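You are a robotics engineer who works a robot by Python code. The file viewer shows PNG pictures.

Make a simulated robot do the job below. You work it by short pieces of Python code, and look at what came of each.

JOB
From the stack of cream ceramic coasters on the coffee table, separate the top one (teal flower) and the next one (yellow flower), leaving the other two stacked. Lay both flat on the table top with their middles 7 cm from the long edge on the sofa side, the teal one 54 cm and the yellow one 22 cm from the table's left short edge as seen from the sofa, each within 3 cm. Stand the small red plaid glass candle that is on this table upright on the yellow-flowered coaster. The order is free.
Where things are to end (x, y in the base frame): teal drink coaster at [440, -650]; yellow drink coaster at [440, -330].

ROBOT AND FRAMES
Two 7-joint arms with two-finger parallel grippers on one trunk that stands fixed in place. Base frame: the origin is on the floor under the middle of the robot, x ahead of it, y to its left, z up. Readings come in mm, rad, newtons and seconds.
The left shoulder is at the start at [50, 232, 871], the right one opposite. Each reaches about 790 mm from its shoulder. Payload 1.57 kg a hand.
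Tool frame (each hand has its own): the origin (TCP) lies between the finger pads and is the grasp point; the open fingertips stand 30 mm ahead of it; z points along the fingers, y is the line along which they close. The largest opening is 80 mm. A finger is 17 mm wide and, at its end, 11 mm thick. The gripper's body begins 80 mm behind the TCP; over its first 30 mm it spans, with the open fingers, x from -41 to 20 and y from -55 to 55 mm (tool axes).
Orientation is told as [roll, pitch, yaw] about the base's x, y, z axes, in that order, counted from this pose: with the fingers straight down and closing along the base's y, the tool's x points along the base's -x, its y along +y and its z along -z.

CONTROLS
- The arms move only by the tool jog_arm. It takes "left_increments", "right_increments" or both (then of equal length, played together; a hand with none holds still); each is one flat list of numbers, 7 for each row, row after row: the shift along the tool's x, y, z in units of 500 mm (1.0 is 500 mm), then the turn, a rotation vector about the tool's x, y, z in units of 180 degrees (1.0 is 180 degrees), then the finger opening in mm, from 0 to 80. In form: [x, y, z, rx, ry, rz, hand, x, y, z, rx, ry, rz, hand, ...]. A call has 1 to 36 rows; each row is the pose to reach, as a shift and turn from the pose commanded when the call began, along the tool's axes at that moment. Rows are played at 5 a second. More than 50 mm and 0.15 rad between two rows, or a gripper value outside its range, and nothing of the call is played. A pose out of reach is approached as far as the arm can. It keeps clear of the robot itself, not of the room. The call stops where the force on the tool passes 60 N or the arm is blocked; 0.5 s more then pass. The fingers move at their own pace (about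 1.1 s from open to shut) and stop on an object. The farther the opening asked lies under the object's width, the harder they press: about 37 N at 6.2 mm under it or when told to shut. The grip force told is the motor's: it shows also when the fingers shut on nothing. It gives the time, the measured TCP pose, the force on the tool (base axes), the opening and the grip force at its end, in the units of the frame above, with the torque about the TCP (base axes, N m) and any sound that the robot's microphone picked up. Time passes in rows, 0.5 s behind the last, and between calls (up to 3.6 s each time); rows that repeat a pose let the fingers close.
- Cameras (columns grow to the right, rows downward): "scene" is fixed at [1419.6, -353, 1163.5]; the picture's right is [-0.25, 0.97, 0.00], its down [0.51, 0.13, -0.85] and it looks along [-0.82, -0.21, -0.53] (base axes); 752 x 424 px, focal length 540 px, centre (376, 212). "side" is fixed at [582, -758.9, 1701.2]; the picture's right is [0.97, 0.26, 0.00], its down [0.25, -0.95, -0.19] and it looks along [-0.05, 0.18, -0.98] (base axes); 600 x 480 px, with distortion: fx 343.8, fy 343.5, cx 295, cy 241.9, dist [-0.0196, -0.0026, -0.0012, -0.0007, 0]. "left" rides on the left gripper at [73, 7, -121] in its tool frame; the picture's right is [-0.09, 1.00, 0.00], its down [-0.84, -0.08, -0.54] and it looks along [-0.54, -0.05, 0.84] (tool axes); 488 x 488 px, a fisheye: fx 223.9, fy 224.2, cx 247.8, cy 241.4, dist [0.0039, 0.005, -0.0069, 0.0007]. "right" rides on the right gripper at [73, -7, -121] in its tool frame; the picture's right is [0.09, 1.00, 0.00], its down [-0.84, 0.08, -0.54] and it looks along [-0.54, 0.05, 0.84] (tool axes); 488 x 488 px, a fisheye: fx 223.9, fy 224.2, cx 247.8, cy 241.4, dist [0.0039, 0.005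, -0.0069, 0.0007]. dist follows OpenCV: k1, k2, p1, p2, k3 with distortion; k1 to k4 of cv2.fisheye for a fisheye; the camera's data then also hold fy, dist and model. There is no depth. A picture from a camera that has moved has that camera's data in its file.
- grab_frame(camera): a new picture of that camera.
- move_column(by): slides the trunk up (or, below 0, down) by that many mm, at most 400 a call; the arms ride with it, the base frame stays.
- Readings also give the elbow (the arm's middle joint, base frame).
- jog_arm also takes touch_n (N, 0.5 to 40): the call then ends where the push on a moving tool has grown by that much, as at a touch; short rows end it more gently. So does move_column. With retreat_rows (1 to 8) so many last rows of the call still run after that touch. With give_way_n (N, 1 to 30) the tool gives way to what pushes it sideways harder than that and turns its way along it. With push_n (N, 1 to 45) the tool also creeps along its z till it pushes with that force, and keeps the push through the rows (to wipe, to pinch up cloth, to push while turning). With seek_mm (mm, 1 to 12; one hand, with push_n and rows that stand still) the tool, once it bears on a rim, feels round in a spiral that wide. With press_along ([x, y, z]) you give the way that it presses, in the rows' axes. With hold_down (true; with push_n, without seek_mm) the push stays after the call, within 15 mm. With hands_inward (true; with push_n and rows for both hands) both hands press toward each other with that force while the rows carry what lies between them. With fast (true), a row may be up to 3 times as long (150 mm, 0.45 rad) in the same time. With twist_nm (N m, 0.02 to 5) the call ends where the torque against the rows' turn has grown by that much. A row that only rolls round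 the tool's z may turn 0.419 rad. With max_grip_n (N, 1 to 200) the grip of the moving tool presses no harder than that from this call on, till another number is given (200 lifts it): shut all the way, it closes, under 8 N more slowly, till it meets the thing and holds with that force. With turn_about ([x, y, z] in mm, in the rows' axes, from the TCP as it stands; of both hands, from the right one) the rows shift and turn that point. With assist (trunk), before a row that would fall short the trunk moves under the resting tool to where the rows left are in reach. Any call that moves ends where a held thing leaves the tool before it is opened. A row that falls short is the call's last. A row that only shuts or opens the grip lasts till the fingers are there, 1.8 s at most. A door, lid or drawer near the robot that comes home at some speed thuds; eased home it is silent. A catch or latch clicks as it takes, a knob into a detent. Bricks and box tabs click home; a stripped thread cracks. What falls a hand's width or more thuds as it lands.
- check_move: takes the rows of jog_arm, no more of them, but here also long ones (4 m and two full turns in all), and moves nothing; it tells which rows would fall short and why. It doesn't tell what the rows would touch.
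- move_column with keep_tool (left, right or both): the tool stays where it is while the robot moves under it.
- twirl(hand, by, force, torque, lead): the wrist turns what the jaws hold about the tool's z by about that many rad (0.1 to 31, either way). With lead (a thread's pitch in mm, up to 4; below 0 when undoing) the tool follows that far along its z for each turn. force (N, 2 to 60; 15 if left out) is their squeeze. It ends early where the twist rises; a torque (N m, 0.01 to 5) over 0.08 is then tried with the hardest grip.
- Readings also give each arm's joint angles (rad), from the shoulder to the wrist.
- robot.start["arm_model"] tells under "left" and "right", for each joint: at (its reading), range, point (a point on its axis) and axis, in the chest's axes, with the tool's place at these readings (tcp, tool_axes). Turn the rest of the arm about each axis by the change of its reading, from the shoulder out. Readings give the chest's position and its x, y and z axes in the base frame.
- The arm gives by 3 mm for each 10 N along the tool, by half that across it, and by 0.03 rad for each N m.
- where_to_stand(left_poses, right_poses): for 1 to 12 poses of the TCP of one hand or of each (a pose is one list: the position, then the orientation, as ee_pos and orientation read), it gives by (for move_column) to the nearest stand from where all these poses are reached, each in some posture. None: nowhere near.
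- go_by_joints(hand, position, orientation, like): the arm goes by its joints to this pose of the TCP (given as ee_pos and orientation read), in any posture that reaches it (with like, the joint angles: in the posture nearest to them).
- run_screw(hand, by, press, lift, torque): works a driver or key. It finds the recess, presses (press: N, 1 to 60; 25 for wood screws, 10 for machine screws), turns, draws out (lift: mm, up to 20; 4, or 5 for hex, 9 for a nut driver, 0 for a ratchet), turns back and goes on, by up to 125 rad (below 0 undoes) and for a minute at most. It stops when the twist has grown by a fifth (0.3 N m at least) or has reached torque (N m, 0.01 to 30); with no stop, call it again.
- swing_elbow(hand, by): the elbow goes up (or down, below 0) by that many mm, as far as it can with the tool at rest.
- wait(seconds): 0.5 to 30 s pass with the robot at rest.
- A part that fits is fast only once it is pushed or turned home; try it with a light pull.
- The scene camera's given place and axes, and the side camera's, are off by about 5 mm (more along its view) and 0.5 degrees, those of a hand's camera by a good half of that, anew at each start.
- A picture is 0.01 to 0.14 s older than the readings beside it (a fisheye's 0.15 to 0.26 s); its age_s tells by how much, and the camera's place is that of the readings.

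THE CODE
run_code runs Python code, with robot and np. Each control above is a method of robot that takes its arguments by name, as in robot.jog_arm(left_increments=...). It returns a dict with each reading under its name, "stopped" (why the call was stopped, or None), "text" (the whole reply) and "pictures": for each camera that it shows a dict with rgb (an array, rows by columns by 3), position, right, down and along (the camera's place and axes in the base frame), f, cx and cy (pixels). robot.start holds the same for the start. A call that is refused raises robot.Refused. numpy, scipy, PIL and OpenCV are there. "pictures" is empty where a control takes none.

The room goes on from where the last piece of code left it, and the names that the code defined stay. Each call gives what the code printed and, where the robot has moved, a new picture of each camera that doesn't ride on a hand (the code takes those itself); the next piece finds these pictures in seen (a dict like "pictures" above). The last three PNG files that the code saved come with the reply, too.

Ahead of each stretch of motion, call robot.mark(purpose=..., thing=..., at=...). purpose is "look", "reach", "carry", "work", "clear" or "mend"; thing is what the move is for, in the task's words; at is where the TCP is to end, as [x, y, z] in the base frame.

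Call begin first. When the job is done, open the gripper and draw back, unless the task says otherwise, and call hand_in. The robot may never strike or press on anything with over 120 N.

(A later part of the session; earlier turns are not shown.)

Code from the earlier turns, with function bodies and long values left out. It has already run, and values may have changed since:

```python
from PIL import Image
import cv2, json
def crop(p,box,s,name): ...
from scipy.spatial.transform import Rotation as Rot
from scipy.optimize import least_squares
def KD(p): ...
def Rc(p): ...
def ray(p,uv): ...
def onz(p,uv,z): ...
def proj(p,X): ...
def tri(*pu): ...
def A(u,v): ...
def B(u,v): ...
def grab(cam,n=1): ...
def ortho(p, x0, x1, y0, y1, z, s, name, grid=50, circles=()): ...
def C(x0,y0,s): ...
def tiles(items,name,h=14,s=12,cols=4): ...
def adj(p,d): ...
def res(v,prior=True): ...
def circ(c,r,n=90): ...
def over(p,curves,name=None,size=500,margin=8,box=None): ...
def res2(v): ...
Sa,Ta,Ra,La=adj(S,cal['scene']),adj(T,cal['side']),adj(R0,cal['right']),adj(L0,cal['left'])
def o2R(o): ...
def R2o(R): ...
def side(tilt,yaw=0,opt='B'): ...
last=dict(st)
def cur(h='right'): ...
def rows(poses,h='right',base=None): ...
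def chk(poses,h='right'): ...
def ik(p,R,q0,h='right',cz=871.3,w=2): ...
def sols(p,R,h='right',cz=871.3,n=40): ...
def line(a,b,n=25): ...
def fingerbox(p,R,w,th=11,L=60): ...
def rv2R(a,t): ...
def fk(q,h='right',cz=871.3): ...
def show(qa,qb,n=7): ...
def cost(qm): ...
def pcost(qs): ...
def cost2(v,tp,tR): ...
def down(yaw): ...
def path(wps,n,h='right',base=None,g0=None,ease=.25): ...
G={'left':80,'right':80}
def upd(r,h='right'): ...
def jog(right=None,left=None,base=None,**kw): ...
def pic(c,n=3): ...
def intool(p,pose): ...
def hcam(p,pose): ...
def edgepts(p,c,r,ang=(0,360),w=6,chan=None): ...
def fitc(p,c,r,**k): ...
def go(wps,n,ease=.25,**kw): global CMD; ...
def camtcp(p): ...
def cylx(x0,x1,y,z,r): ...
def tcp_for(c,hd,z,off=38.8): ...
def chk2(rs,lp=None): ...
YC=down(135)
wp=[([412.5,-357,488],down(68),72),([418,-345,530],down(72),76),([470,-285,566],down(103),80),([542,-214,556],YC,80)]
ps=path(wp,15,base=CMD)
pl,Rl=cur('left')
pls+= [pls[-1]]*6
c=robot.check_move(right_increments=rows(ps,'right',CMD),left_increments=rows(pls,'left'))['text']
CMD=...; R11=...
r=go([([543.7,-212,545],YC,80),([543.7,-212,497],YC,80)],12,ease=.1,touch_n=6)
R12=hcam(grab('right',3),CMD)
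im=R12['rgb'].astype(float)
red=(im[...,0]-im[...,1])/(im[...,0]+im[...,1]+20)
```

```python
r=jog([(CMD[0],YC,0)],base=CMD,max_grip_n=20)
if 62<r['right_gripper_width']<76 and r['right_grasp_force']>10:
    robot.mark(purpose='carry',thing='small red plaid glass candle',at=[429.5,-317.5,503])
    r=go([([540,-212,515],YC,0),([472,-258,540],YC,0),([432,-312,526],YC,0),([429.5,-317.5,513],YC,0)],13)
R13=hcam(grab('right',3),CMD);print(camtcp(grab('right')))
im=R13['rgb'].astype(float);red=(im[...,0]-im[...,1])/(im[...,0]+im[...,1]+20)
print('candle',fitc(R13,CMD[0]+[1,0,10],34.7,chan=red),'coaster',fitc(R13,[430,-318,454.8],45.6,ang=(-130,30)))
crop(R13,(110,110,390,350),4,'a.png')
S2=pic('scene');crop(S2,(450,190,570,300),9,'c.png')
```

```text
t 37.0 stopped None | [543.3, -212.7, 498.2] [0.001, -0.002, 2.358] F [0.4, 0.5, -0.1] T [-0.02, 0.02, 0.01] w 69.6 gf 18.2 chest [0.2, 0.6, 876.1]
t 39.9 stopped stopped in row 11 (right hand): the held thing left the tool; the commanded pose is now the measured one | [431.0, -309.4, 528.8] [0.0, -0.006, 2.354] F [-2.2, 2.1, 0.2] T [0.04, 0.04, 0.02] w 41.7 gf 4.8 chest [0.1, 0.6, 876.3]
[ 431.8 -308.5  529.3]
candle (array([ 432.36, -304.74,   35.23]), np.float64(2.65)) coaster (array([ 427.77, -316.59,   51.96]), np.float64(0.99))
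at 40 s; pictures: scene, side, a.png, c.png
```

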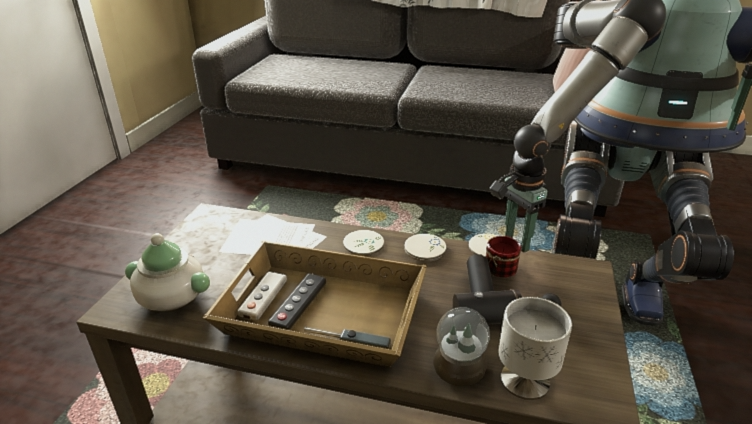

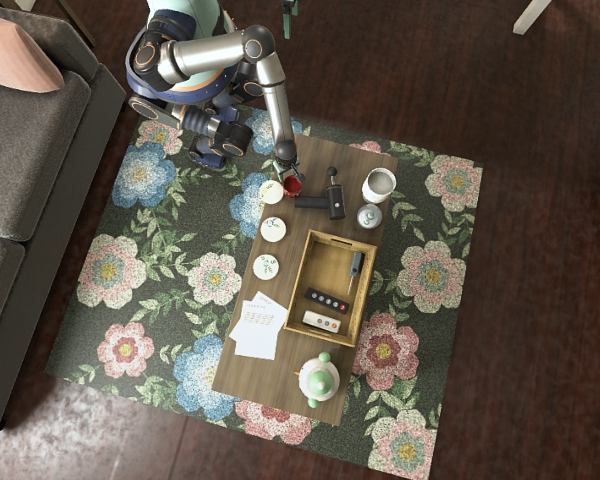

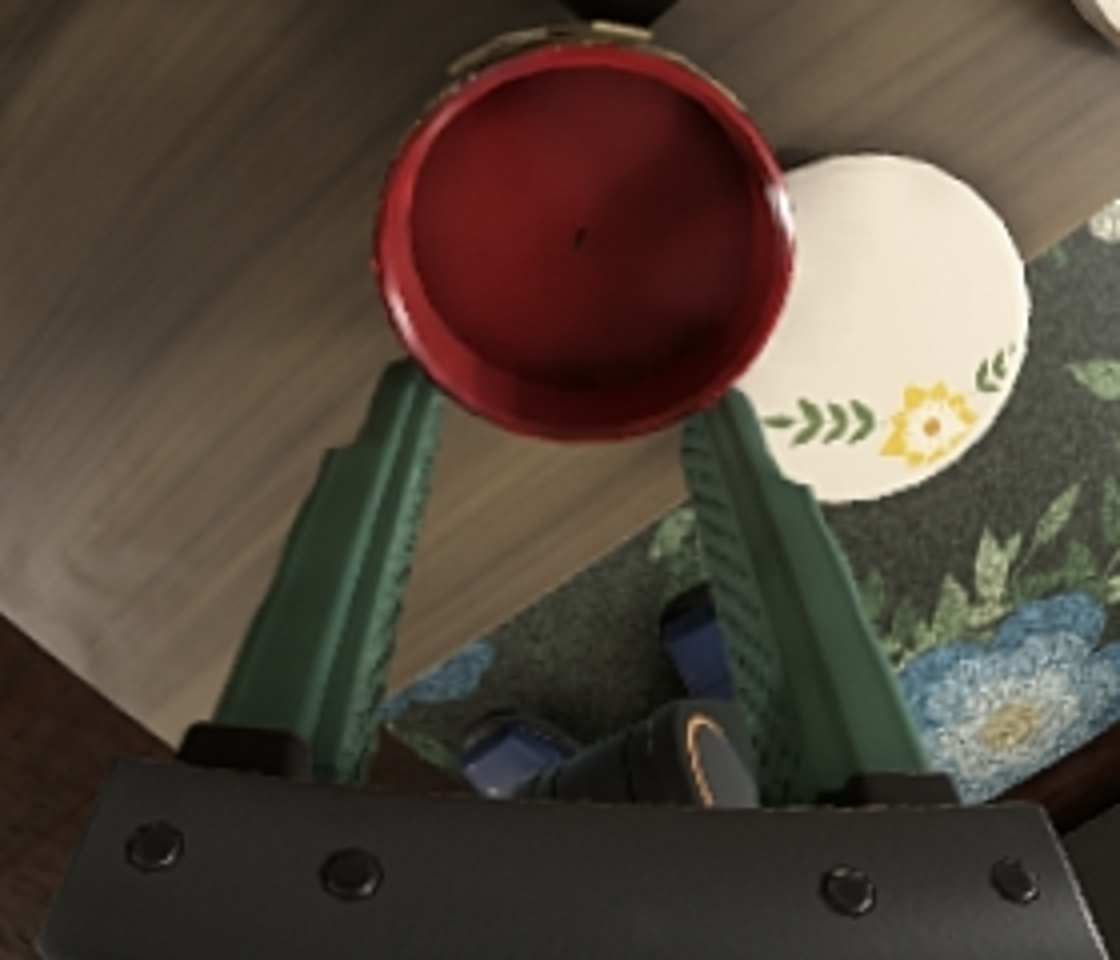

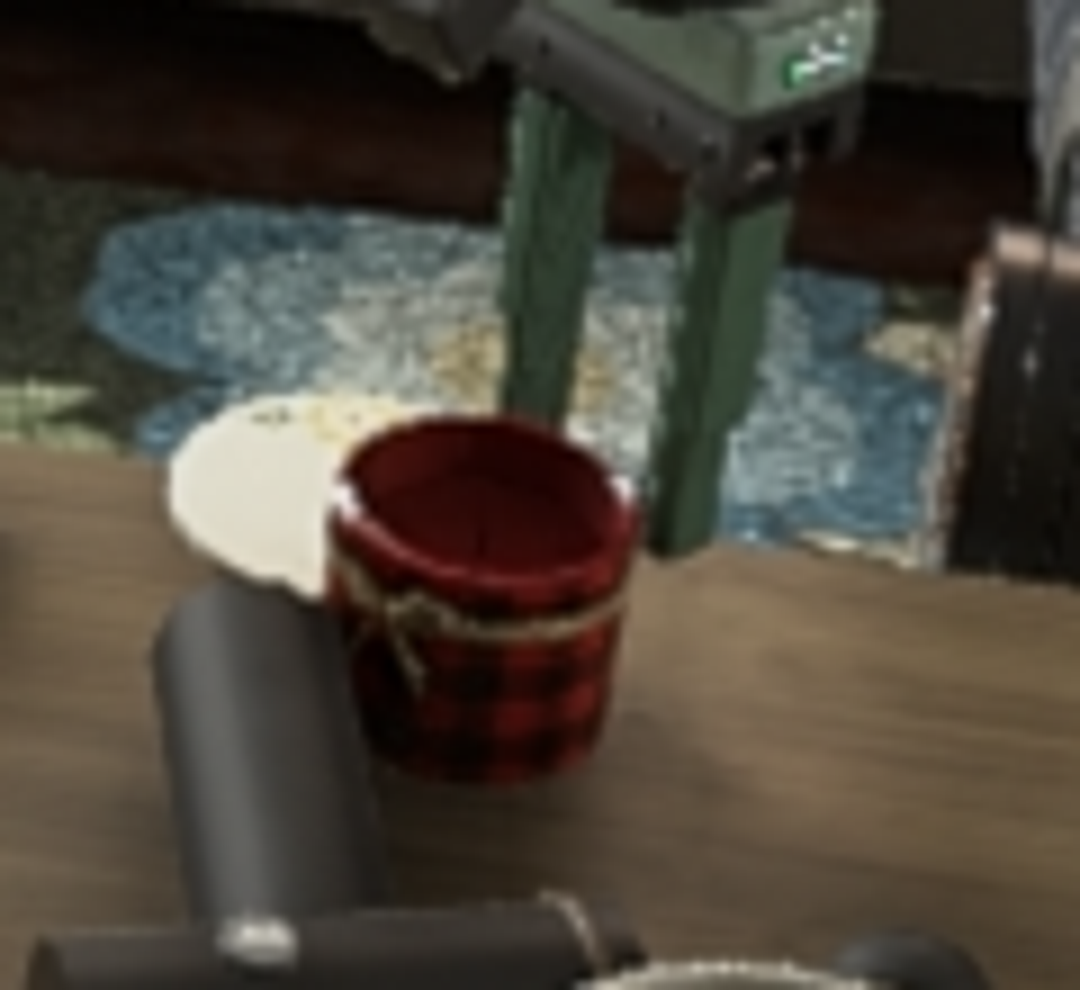

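```python
print(r['text'])
R14raw=grab('right',3);print(camtcp(R14raw));R14=hcam(R14raw,(np.array([431.4,-309,529]),cur()[1]))
crop(R14,(0,0,488,488),2,'a.png')
T2=pic('side');S3=pic('scene')
a=ortho(T2,300,700,-560,-160,453,1.8,'t1.png',grid=50);b=ortho(Ta,300,700,-560,-160,453,1.8,'t2.png',grid=50)
Image.fromarray(np.hstack([np.array(Image.open('t1.png')),np.array(Image.open('t2.png'))])).save('b.png')
crop(R14,(0,0,488,488),2,'a.png')
L2=pic('left');crop(L2,(0,120,220,300),5,'c.png')
```

```text
time: 39.9
left_ee_pos: [345.1, 91.9, 796.7]
left_orientation: [0.0, 0.0, 0.001]
left_contact_force: [-0.3, 0.2, -0.6]
left_ft_torque: [-0.01, 0.03, 0.0]
left_gripper_width: 79.8
left_grasp_force: 0.0
left_joint angles: [1.833, 0.543, -1.396, 1.979, 1.906, -1.759, 1.487]
left_elbow: [301.1, 363.9, 945.4]
right_ee_pos: [431.0, -309.4, 528.8]
right_orientation: [0.0, -0.006, 2.354]
right_contact_force: [-2.2, 2.1, 0.2]
right_ft_torque: [0.04, 0.04, 0.02]
right_gripper_width: 41.7
right_grasp_force: 4.8
right_joint angles: [1.908, -0.297, 2.564, 1.695, 1.211, 0.696, -0.267]
right_elbow: [325.5, -156.1, 953.8]
right joints allow a turn about the tool's z of: [3.316, -2.618]
trunk travel left (down, up): [-44.0, 399.0]
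chest position: [0.1, 0.6, 876.3]
chest axes: [[1.0, 0.0, 0.0001], [0.0, 1.0, -0.0001], [-0.0001, 0.0001, 1.0]]
stopped in row 11 (right hand): the held thing left the tool; the commanded pose is now the measured one
[ 432.1 -308.3  529.2]
at 40 s; pictures: b.png, a.png, c.png
```

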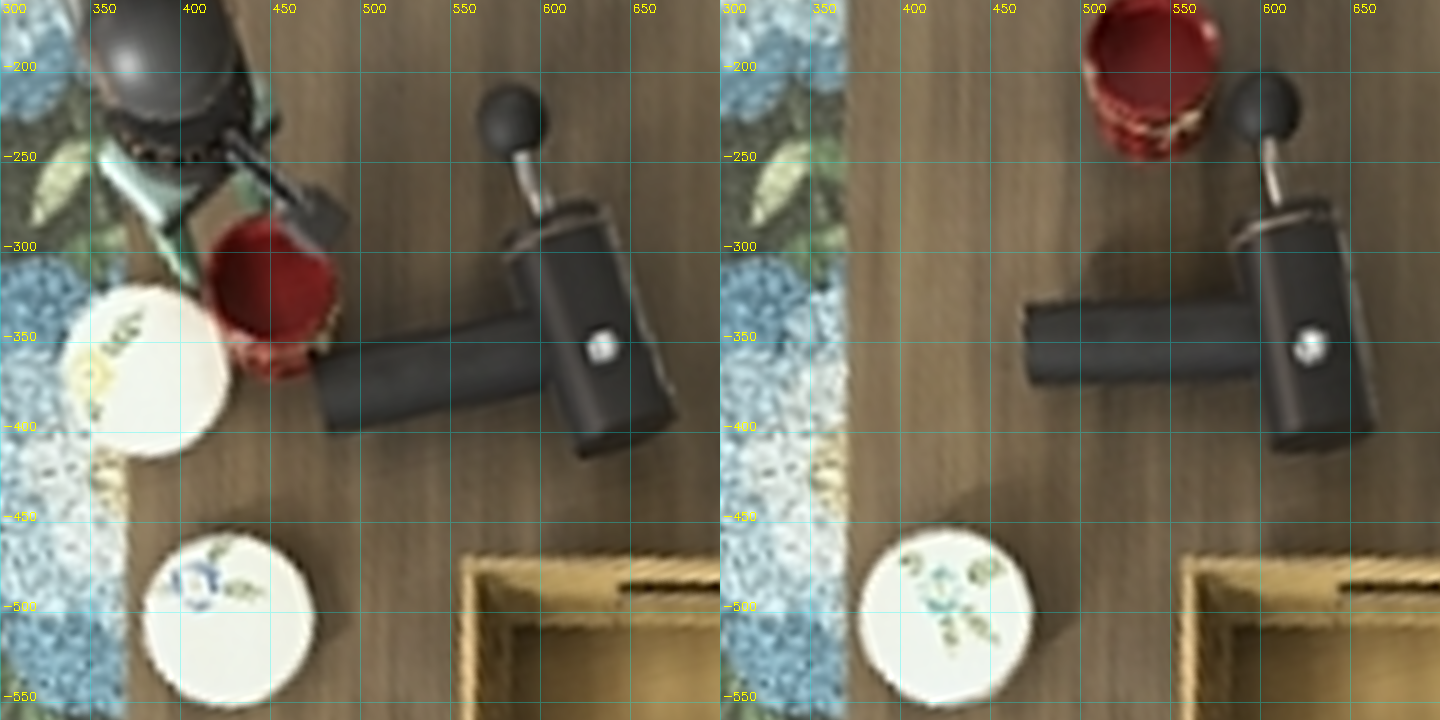

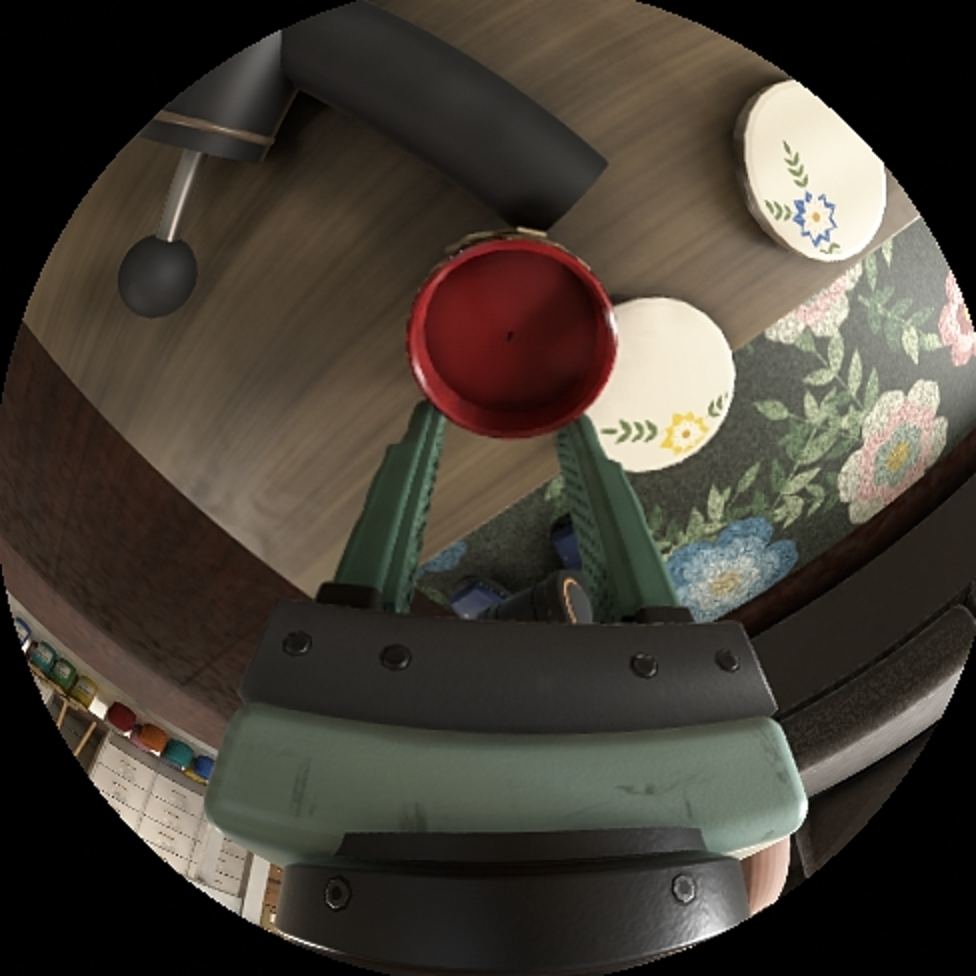

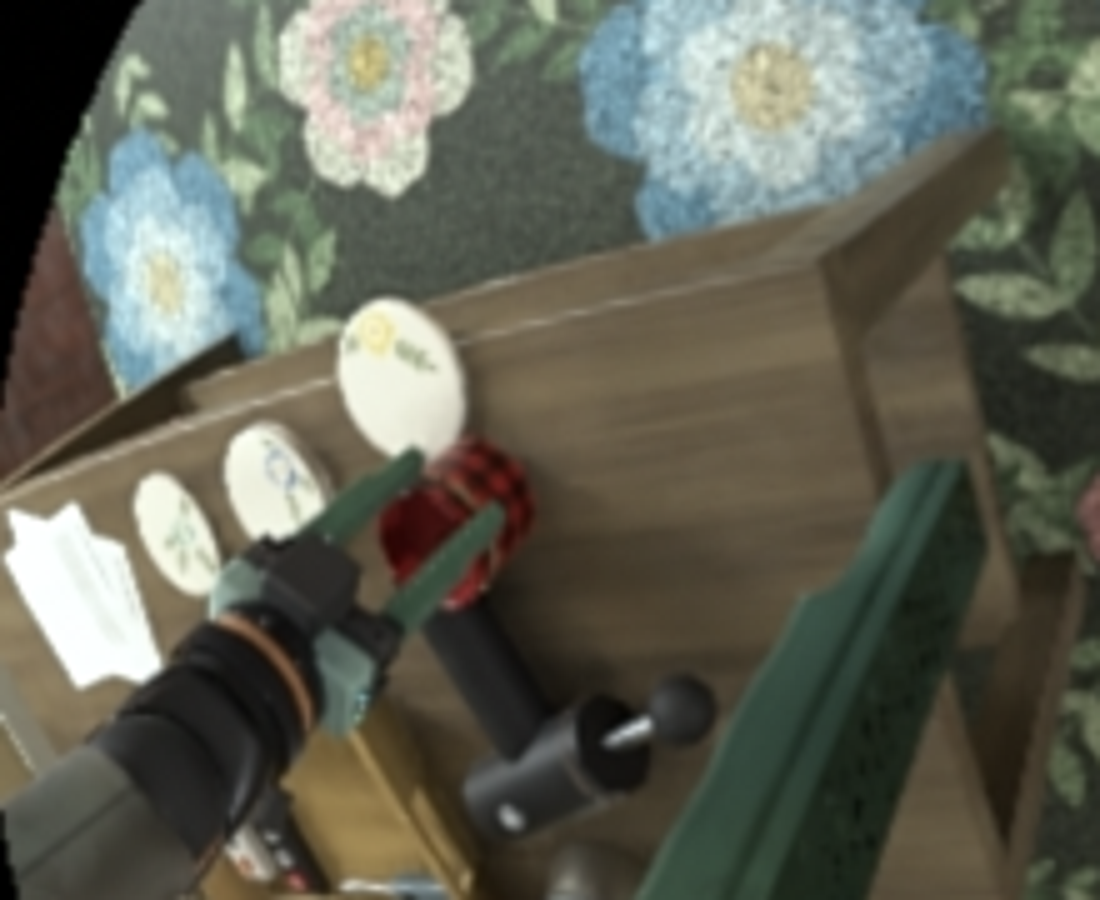

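```python
print('diff R13/R14',np.abs(R13['rgb'].astype(float)-R14['rgb']).mean(),np.abs(cv2.blur(R13['rgb'].astype(float)-R14['rgb'],(3,3))).max())
def redc(p): im=p['rgb'].astype(float);return (im[...,0]-im[...,1])/(im[...,0]+im[...,1]+20)
for z in(507,509,511,513): print(z,fitc(R14,[457,-336,z],34.5,chan=redc(R14)))
for z in(453,455,457): print(z,fitc(R14,[383,-367,z],45.6,ang=(60,330)))
print('scene',fitc(S3,[383,-367,454.8],46,ang=(150,360)),'side',fitc(T2,[381,-366,453],46,ang=(60,360)))
ortho(R14,320,560,-450,-230,448.8,4,'a.png',grid=20)
Image.fromarray(np.hstack([over(p,[circ([456,-335,510],34.7),circ([456,-335,449],31)],size=600) for p in (S3,T2)])).save('b.png')
over(R14,fingerbox(np.array([431.4,-309,529]),cur()[1],41.7),'c.png',size=800,box=(160,100,360,300))
```

```text
diff R13/R14 2.975815752933799 110.22222222222221
507 (array([ 455.74, -333.31,   35.23]), np.float64(0.24))
509 (array([ 456.2 , -333.59,   34.72]), np.float64(0.2))
511 (array([ 456.68, -333.92,   34.26]), np.float64(0.23))
513 (array([ 457.13, -334.18,   33.79]), np.float64(0.2))
453 (array([ 382.65, -364.82,   46.39]), np.float64(0.29))
455 (array([ 383.81, -364.54,   46.06]), np.float64(0.22))
457 (array([ 384.9 , -364.41,   45.61]), np.float64(0.21))
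scene (array([ 383.85, -365.93,   46.18]), np.float64(0.48)) side (array([ 380.12, -365.85,   47.3 ]), np.float64(0.61))
at 40 s; pictures: a.png, b.png, c.png
```

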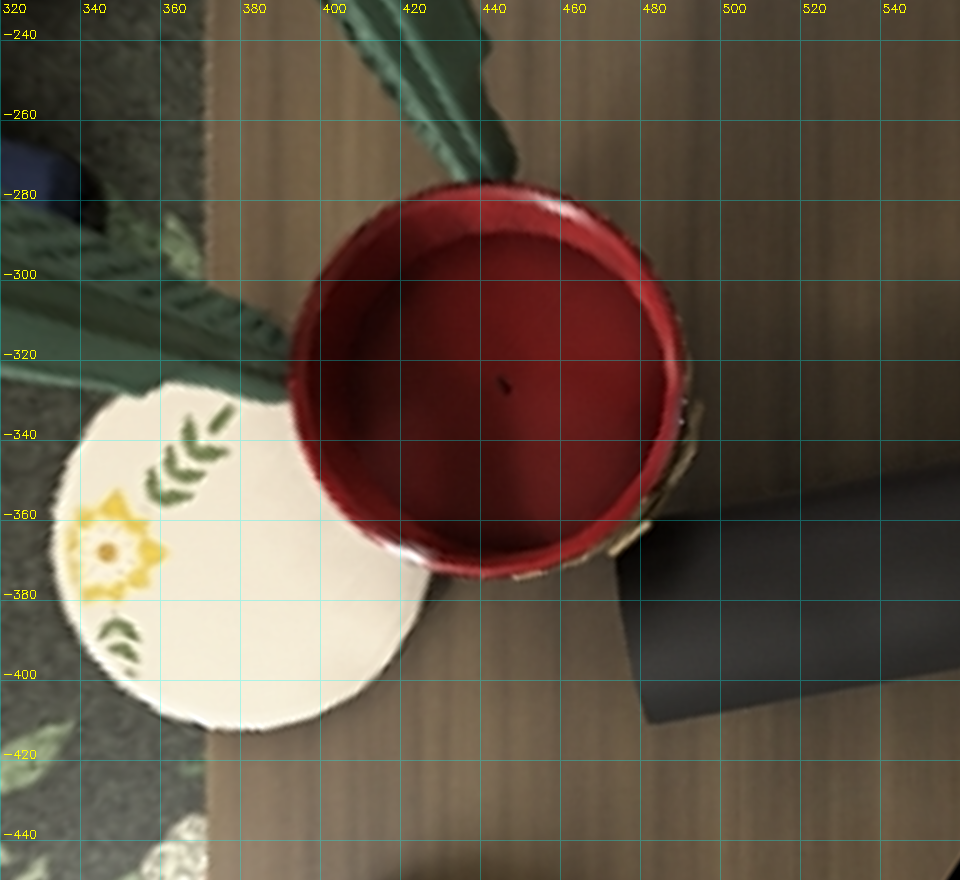

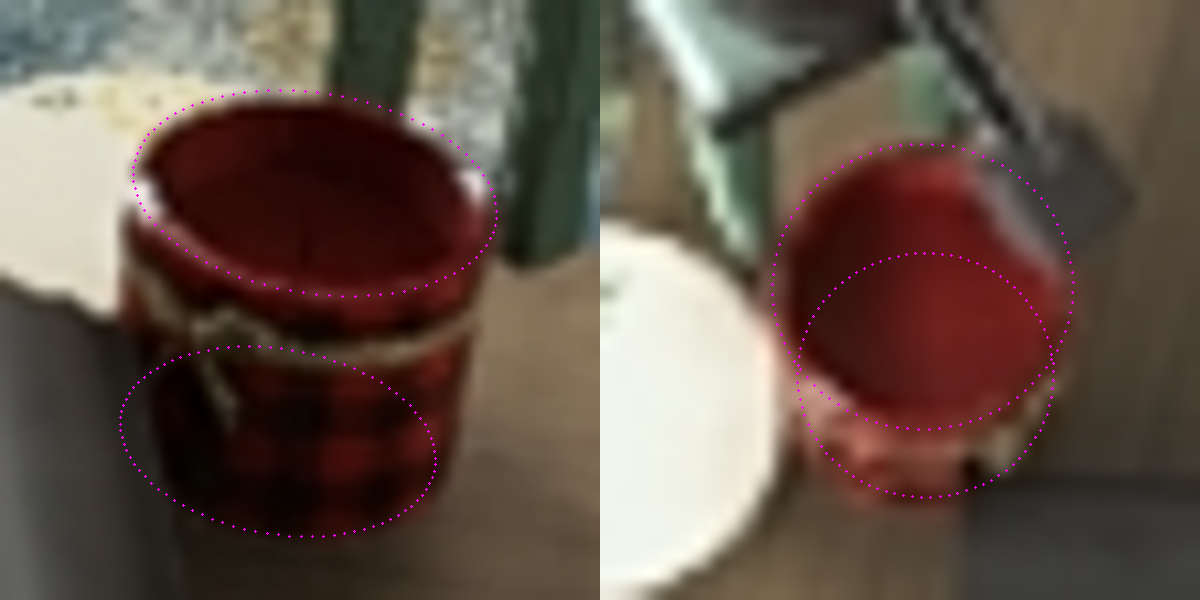

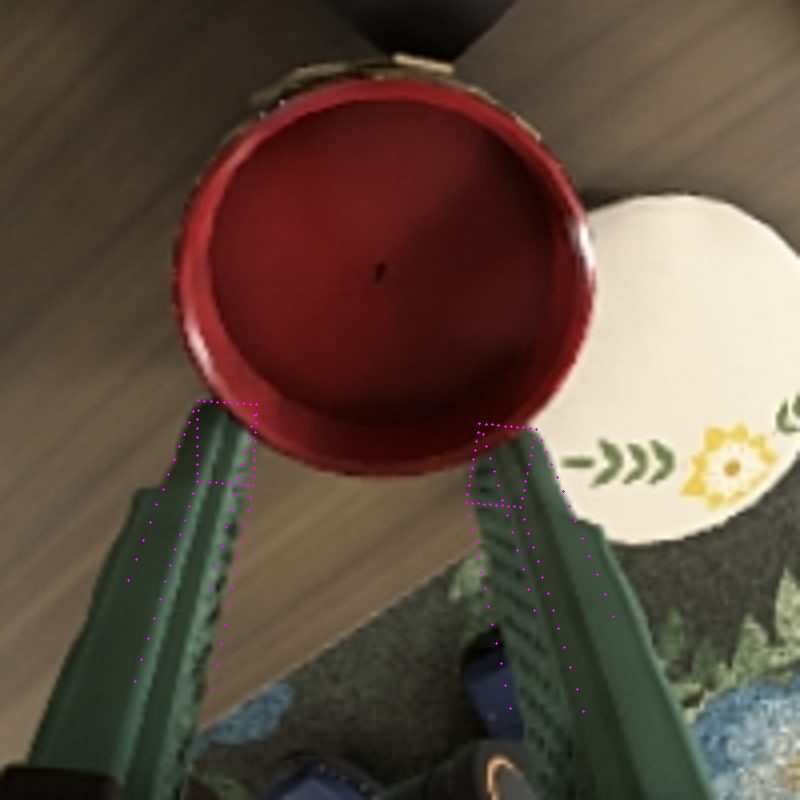

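```python
CMD=(np.array([431.4,-309,529]),cur()[1]);G['right']=80
chk2([([455.5,-333,493],YC,80),([459,-328,503],YC,80),([475,-288,505],YC,80),([490,-250,505],YC,80),([490,-250,493],YC,80),([490,-250,555],YC,80),([420,-320,555],down(175),80),([343,-394,510],down(216),72),([343,-394,481],down(216),72),([408,-348,481],down(216),72),([420,-330,555],down(200),72),([490,-250,555],down(180),80),([490,-250,493],down(180),80)])
robot.mark(purpose='mend',thing='small red plaid glass candle',at=[455.5,-333,493])
ps=[(np.array(p),YC,80) for p in([431,-308.6,529],[430.5,-308,528.5],[430.5,-308,526],[430.5,-308,520],[431,-308.5,513],[432,-309.5,509])]
r=jog(ps,base=CMD,max_grip_n=200);CMD=(ps[-1][0],YC);print(r['right_joint angles'])
R15=hcam(grab('right',3),CMD);print(camtcp(grab('right')))
for z in(507,509,511): print(z,fitc(R15,[456,-334,z],34.5,chan=redc(R15)))
print(fitc(R15,[383,-365,454.8],45.6,ang=(130,300)))
crop(R15,(94,80,394,330),4,'a.png')
S4=pic('scene');crop(S4,(450,200,570,300),9,'c.png');print(fitc(S4,[383,-367,454.8],46,ang=(150,360)))
```

```text
every row is in reach
t 41.8 stopped None | [432.8, -307.4, 511.2] [0.003, 0.001, 2.355] F [0.1, 0.4, -0.5] T [0.0, 0.0, 0.01] w 79.8 gf 0.1 chest [1.1, -0.2, 874.9]
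[1.855, -0.295, 2.566, 1.662, 1.239, 0.672, -0.271]
[ 432.6 -307.6  509.1]
507 (array([ 457.5 , -336.16,   35.21]), np.float64(0.18))
509 (array([ 458.02, -336.48,   34.67]), np.float64(0.19))
511 (array([ 458.55, -336.78,   34.09]), np.float64(0.2))
(array([ 384.61, -365.71,   45.83]), np.float64(0.14))
(array([ 383.89, -365.71,   46.32]), np.float64(0.54))
at 42 s; pictures: scene, side, a.png, c.png
```

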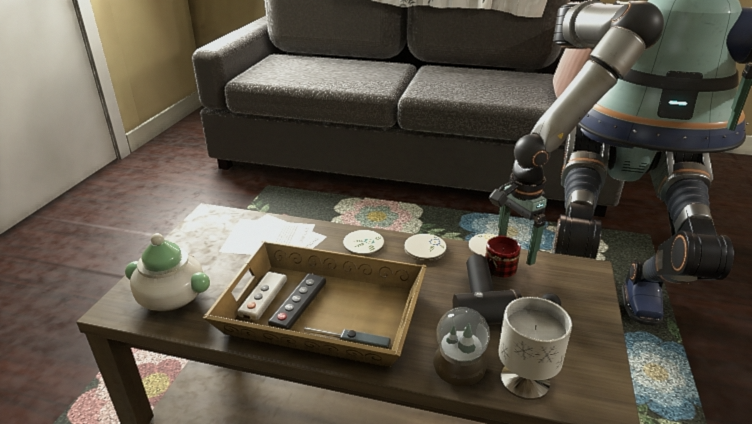

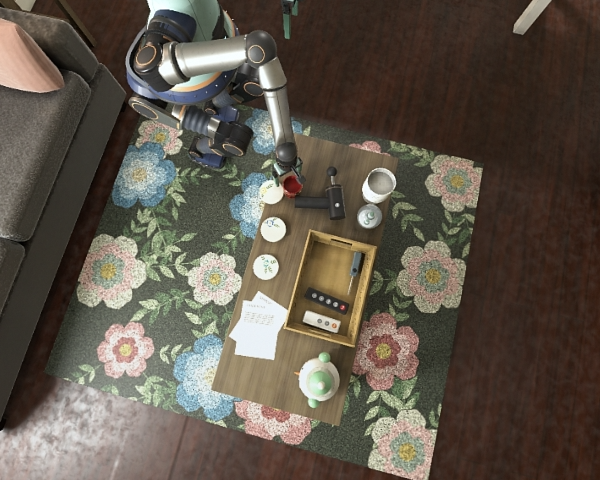

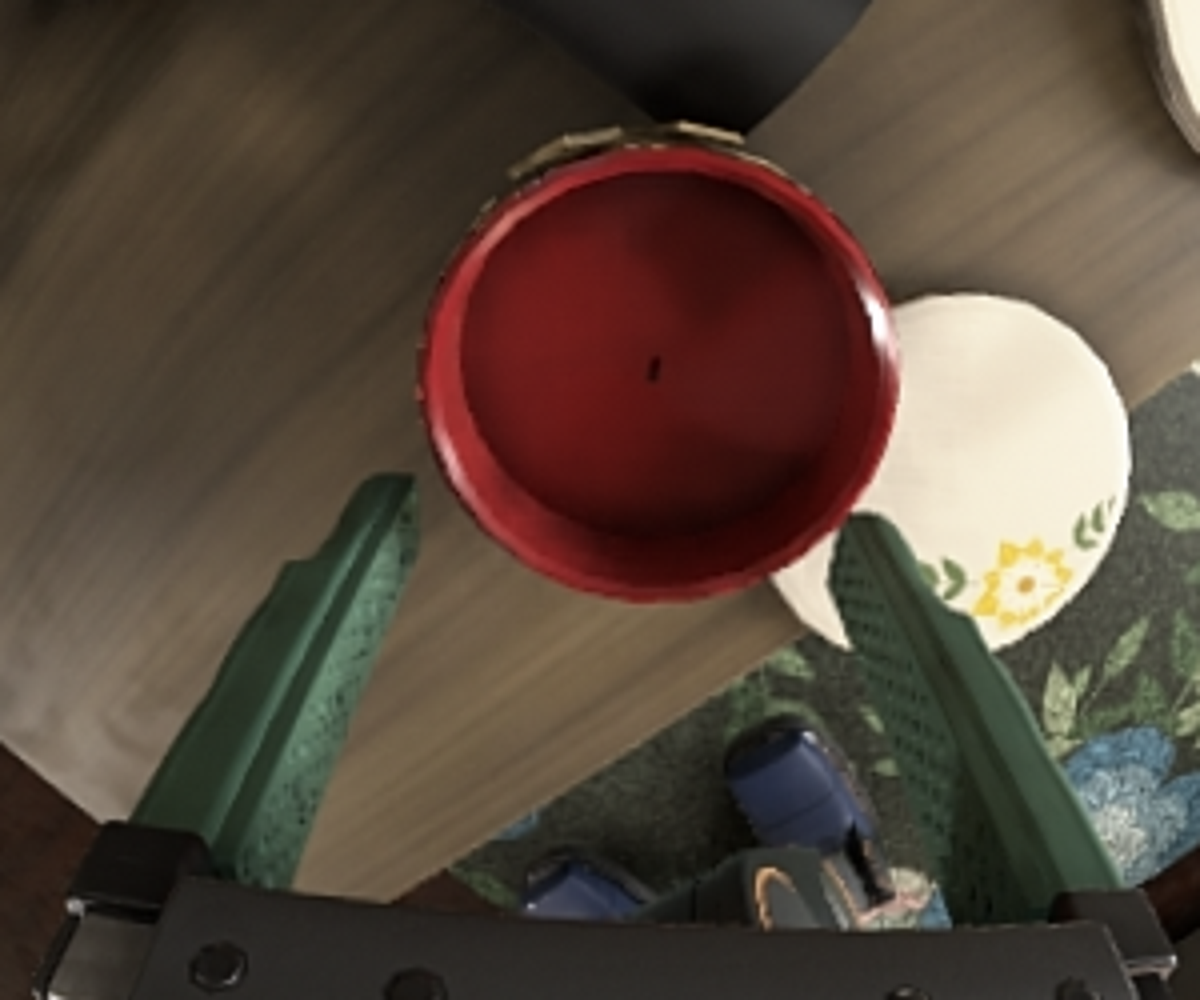

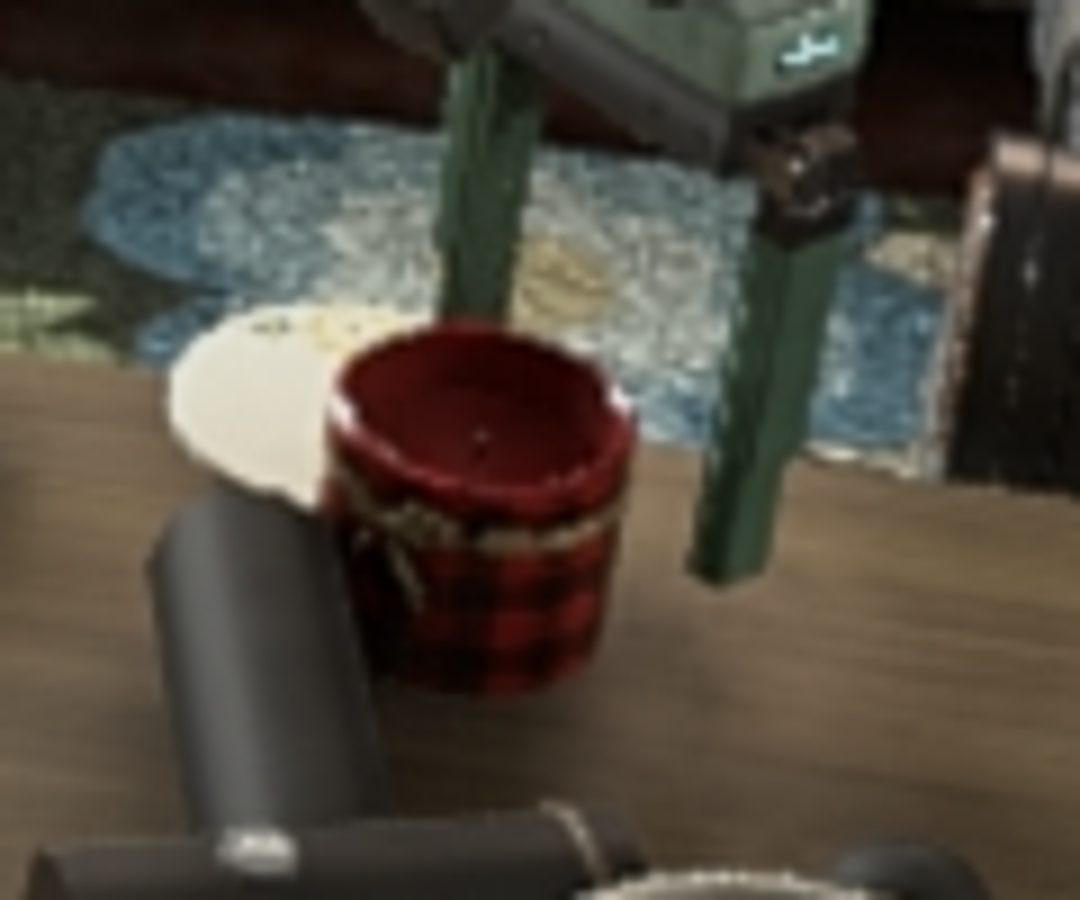

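```python
robot.mark(purpose='mend',thing='small red plaid glass candle',at=[457.5,-335,494])
r=go([([440,-318,501],YC,80),([457.5,-335,494],YC,80)],10,ease=.15,touch_n=4);print(r['right_joint angles'])
R16=hcam(grab('right',3),CMD);print(camtcp(grab('right')))
for z in(507,509,511): print(z,fitc(R16,[458,-336,z],34.5,chan=redc(R16)))
crop(R16,(94,100,394,350),4,'a.png')
```

```text
t 44.1 stopped None | [458.9, -333.5, 493.0] [0.005, -0.001, 2.355] F [-0.5, 0.3, 0.5] T [0.03, -0.02, 0.01] w 79.8 gf 0.1 chest [1.1, -0.2, 875.0]
[1.752, -0.222, 2.505, 1.48, 1.187, 0.724, -0.209]
[ 457.5 -332.5  493.4]
507 (array([ 458.73, -336.72,   35.41]), np.float64(0.29))
509 (array([ 459.79, -337.61,   34.87]), np.float64(0.32))
511 (array([ 460.77, -338.38,   34.21]), np.float64(0.29))
at 44 s; pictures: scene, side, a.png
```

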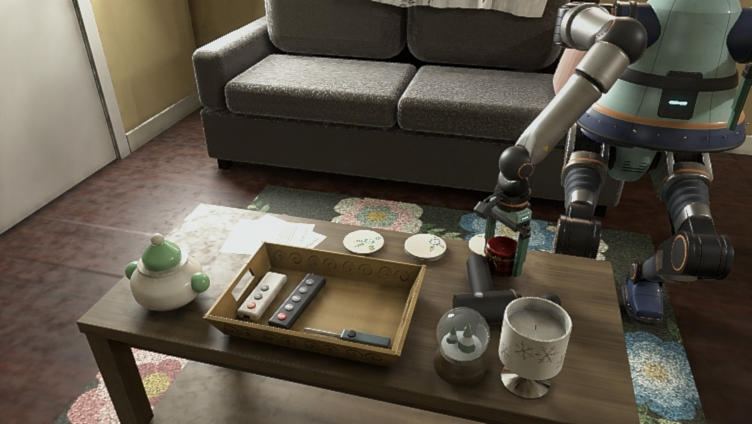

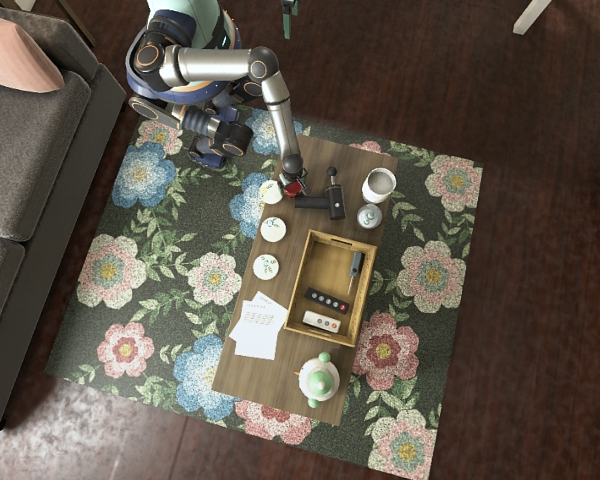

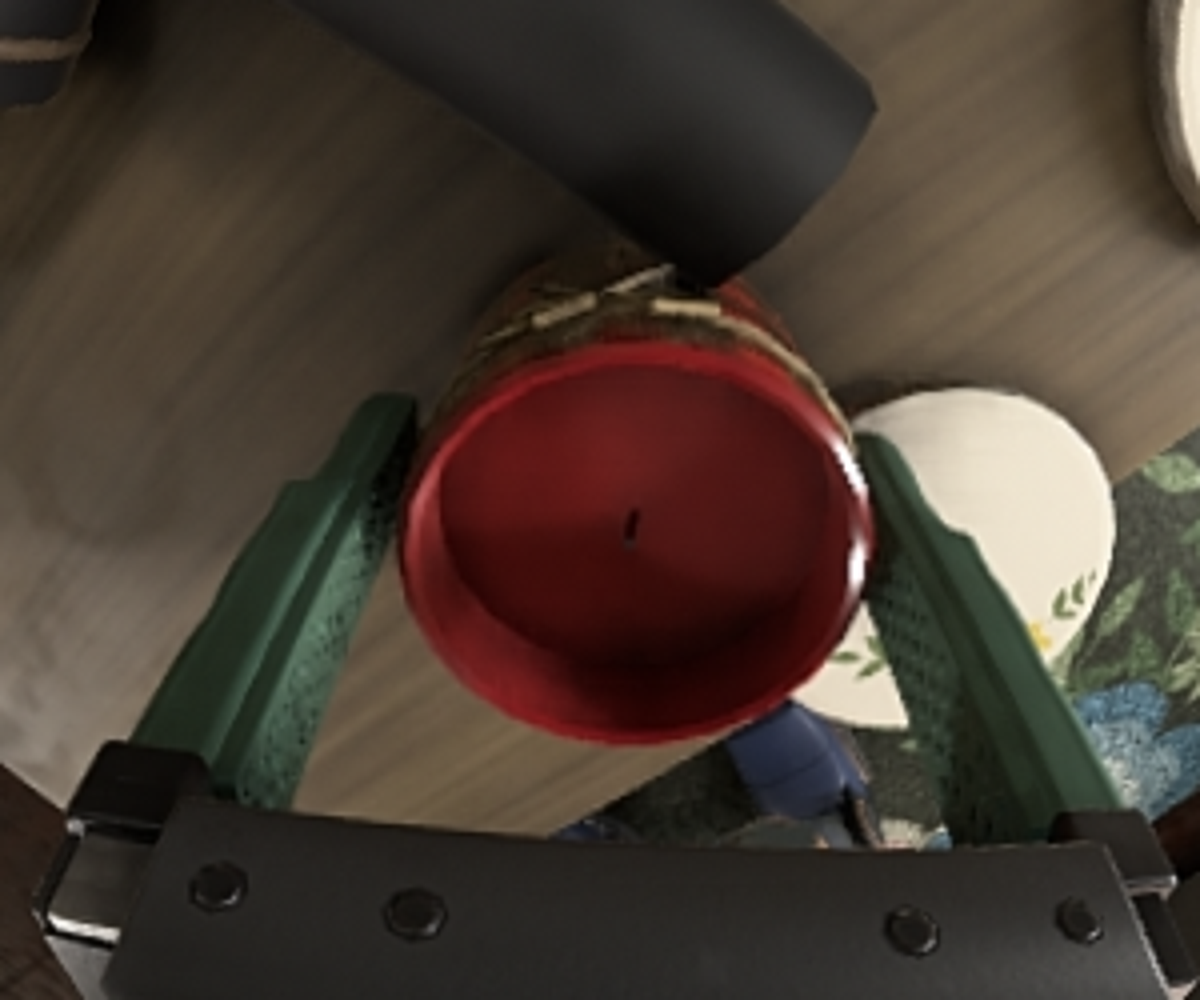

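```python
p=CMD[0]+[1.4,-1.4,0]
r=jog([(p,YC,80),(p,YC,0)],base=CMD,max_grip_n=200);CMD=(p,YC)
def candle_in_hand(n=2):
    q=hcam(grab('right',n),CMD);f=fitc(q,CMD[0]+[1,-1,15],34.7,chan=redc(q),w=8)
    print('rel',(f[0][:2]-CMD[0][:2]).round(1),'r',f[0][2],'top above TCP ~',round(15+(f[0][2]-34.8)/.31,1),'res',f[1]);return q
Ra_=candle_in_hand()
robot.mark(purpose='mend',thing='small red plaid glass candle',at=[490,-250,494])
ps=path([(p+[1.5,5,12],YC,0)],4,base=CMD);ps+=[ps[-1]]
r=jog(ps,base=CMD);CMD=(ps[-1][0],YC) if not r['stopped'] else cur()
print([l for l in r['text'].split('\n') if 'mean' in l])
Rb_=candle_in_hand()
Image.fromarray(np.hstack([q['rgb'][110:340,110:390] for q in(Ra_,Rb_)])).resize((1400,575),Image.BICUBIC).save('a.png')
S4=pic('scene');crop(S4,(450,200,570,300),9,'c.png');print(fitc(S4,[383,-367,454.8],46,ang=(150,360)))
```

```text
t 45.4 stopped None | [459.6, -334.4, 493.6] [0.001, 0.001, 2.355] F [0.1, -0.9, -0.3] T [0.0, 0.09, -0.01] w 68.4 gf 37.0 chest [1.1, -0.2, 875.0]
rel [-0.4  0.2] r 35.07 top above TCP ~ 15.9 res 0.33
t 46.6 stopped None | [461.0, -330.7, 506.3] [-0.001, 0.004, 2.356] F [0.4, 0.1, -3.1] T [-0.04, -0.03, -0.02] w 68.4 gf 37.1 chest [1.2, -0.3, 874.9]
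[]
rel [-0.3  0.3] r 35.05 top above TCP ~ 15.8 res 0.32
(array([ 383.93, -365.59,   46.45]), np.float64(0.47))
at 47 s; pictures: scene, side, a.png, c.png
```

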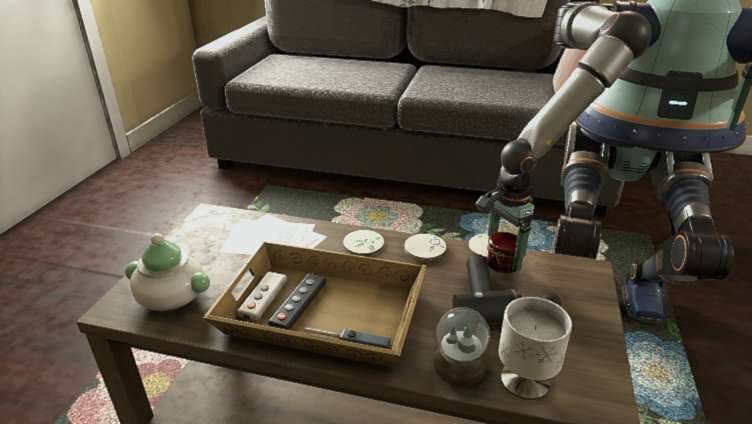

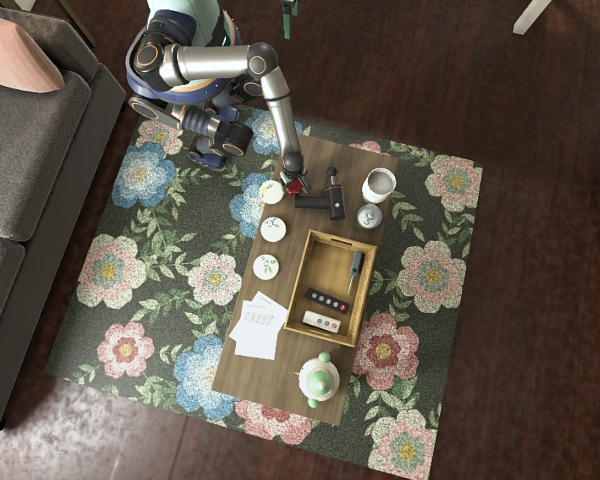

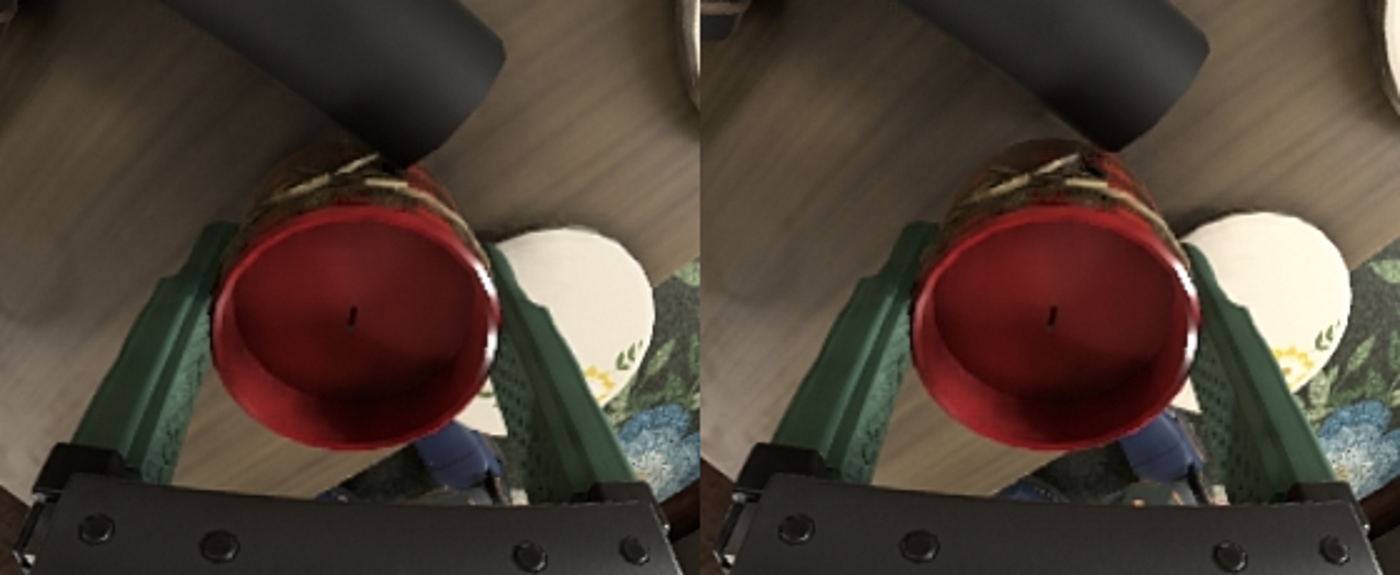

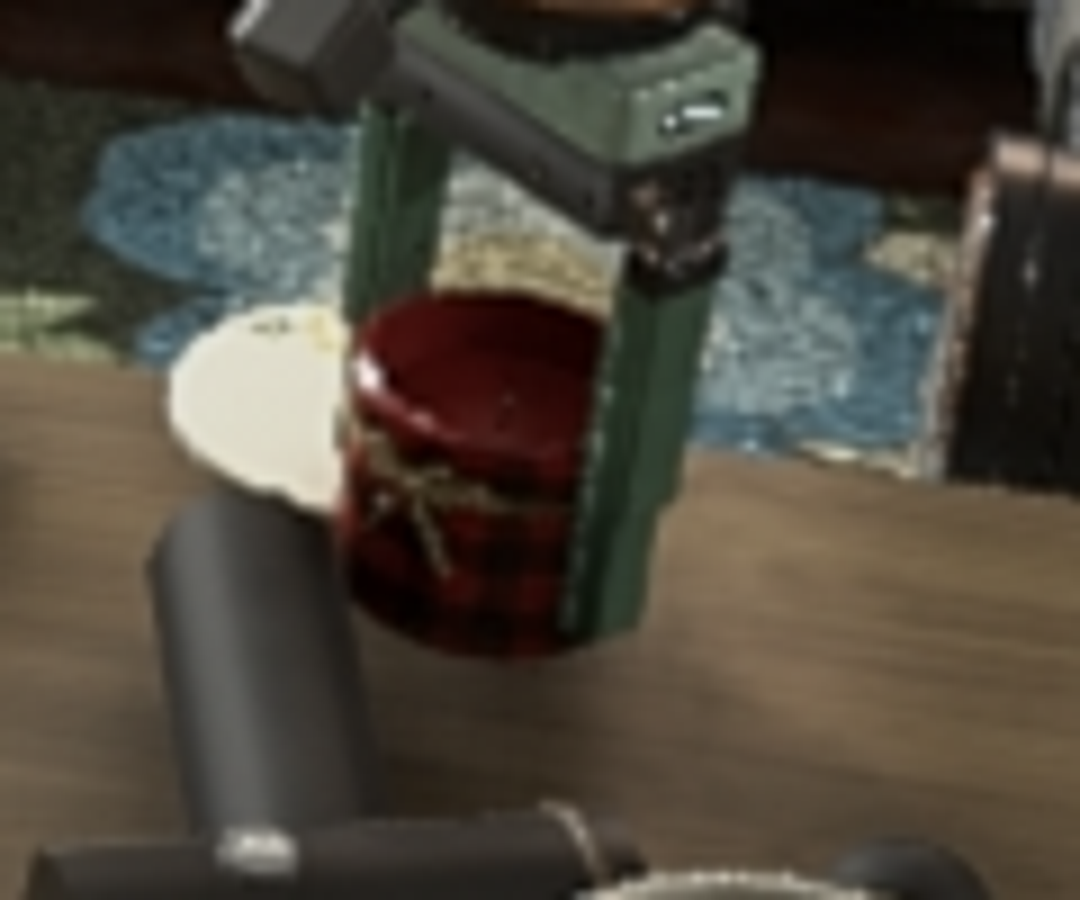

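```python
qn=np.array(last['right_joint angles'])
def margin(p,R,cz=875):
    def f(q):
        P,RR,_=fk(q,'right',cz);return np.r_[P-p,300*Rot.from_matrix(RR@R.T).as_rotvec(),100*((q[1]+.401)-(2.566-q[2]))]
    q=least_squares(f,qn).x;return round(q[1]+.401,2)
for z in(495,555):
    print('z',z,'cols x',list(range(340,561,30)))
    for y in range(-220,-421,-30): print(y,[float(margin(np.array([x,y,z]),YC)) for x in range(340,561,30)])
```

```text
z 495 cols x [340, 370, 400, 430, 460, 490, 520, 550]
-220 [-0.19, -0.16, -0.13, -0.1, -0.06, -0.03, 0.02, 0.07]
-250 [-0.12, -0.1, -0.07, -0.04, -0.01, 0.02, 0.06, 0.11]
-280 [-0.05, -0.03, -0.01, 0.01, 0.04, 0.07, 0.11, 0.16]
-310 [0.02, 0.03, 0.05, 0.07, 0.09, 0.12, 0.16, 0.21]
-340 [0.09, 0.1, 0.11, 0.13, 0.15, 0.18, 0.22, 0.27]
-370 [0.15, 0.16, 0.17, 0.19, 0.21, 0.23, 0.27, 0.33]
-400 [0.22, 0.22, 0.23, 0.25, 0.27, 0.3, 0.34, 0.41]
z 555 cols x [340, 370, 400, 430, 460, 490, 520, 550]
-220 [-0.22, -0.18, -0.15, -0.12, -0.09, -0.05, -0.01, 0.04]
-250 [-0.14, -0.12, -0.09, -0.06, -0.04, -0.0, 0.04, 0.08]
-280 [-0.06, -0.05, -0.03, -0.01, 0.02, 0.05, 0.08, 0.13]
-310 [0.01, 0.02, 0.04, 0.05, 0.08, 0.1, 0.14, 0.18]
-340 [0.08, 0.09, 0.1, 0.11, 0.13, 0.16, 0.19, 0.24]
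-370 [0.15, 0.15, 0.16, 0.17, 0.19, 0.22, 0.25, 0.3]
-400 [0.22, 0.22, 0.22, 0.23, 0.25, 0.27, 0.31, 0.36]
at 47 s; pictures: none, as the robot has not moved
```

```python
Y180=down(180)
robot.mark(purpose='mend',thing='small red plaid glass candle',at=[520,-275,494])
r=go([([482,-300,508],down(152),0),([520,-275,500],Y180,0)],10)
candle_in_hand()
if not r['stopped']:
    r=go([([520,-275,492.5],Y180,0)],5,ease=0,touch_n=3.5)
    q=candle_in_hand();crop(q,(94,100,394,350),4,'a.png');print(camtcp(grab('right')))
```

```text
t 49.1 stopped None | [519.3, -273.8, 500.7] [-0.004, -0.002, 3.139] F [-0.3, 0.0, -2.2] T [0.0, -0.03, 0.02] w 68.4 gf 36.4 chest [1.2, -0.3, 875.0]
rel [-0.2  0.2] r 35.1 top above TCP ~ 16.0 res 0.25
t 50.9 stopped stopped in row 5 (right hand): the force on the tool changed by as much as was asked; the commanded pose now lies on the row's line, as far along as the tool got | [521.0, -274.5, 493.5] [-0.004, 0.0, 3.135] F [-0.1, 0.0, -1.3] T [0.02, -0.03, 0.02] w 68.4 gf 37.7 chest [1.2, -0.3, 874.9]
rel [-0.2  0.2] r 35.11 top above TCP ~ 16.0 res 0.24
[ 518.8 -275.3  493.6]
at 51 s; pictures: scene, side, a.png
```

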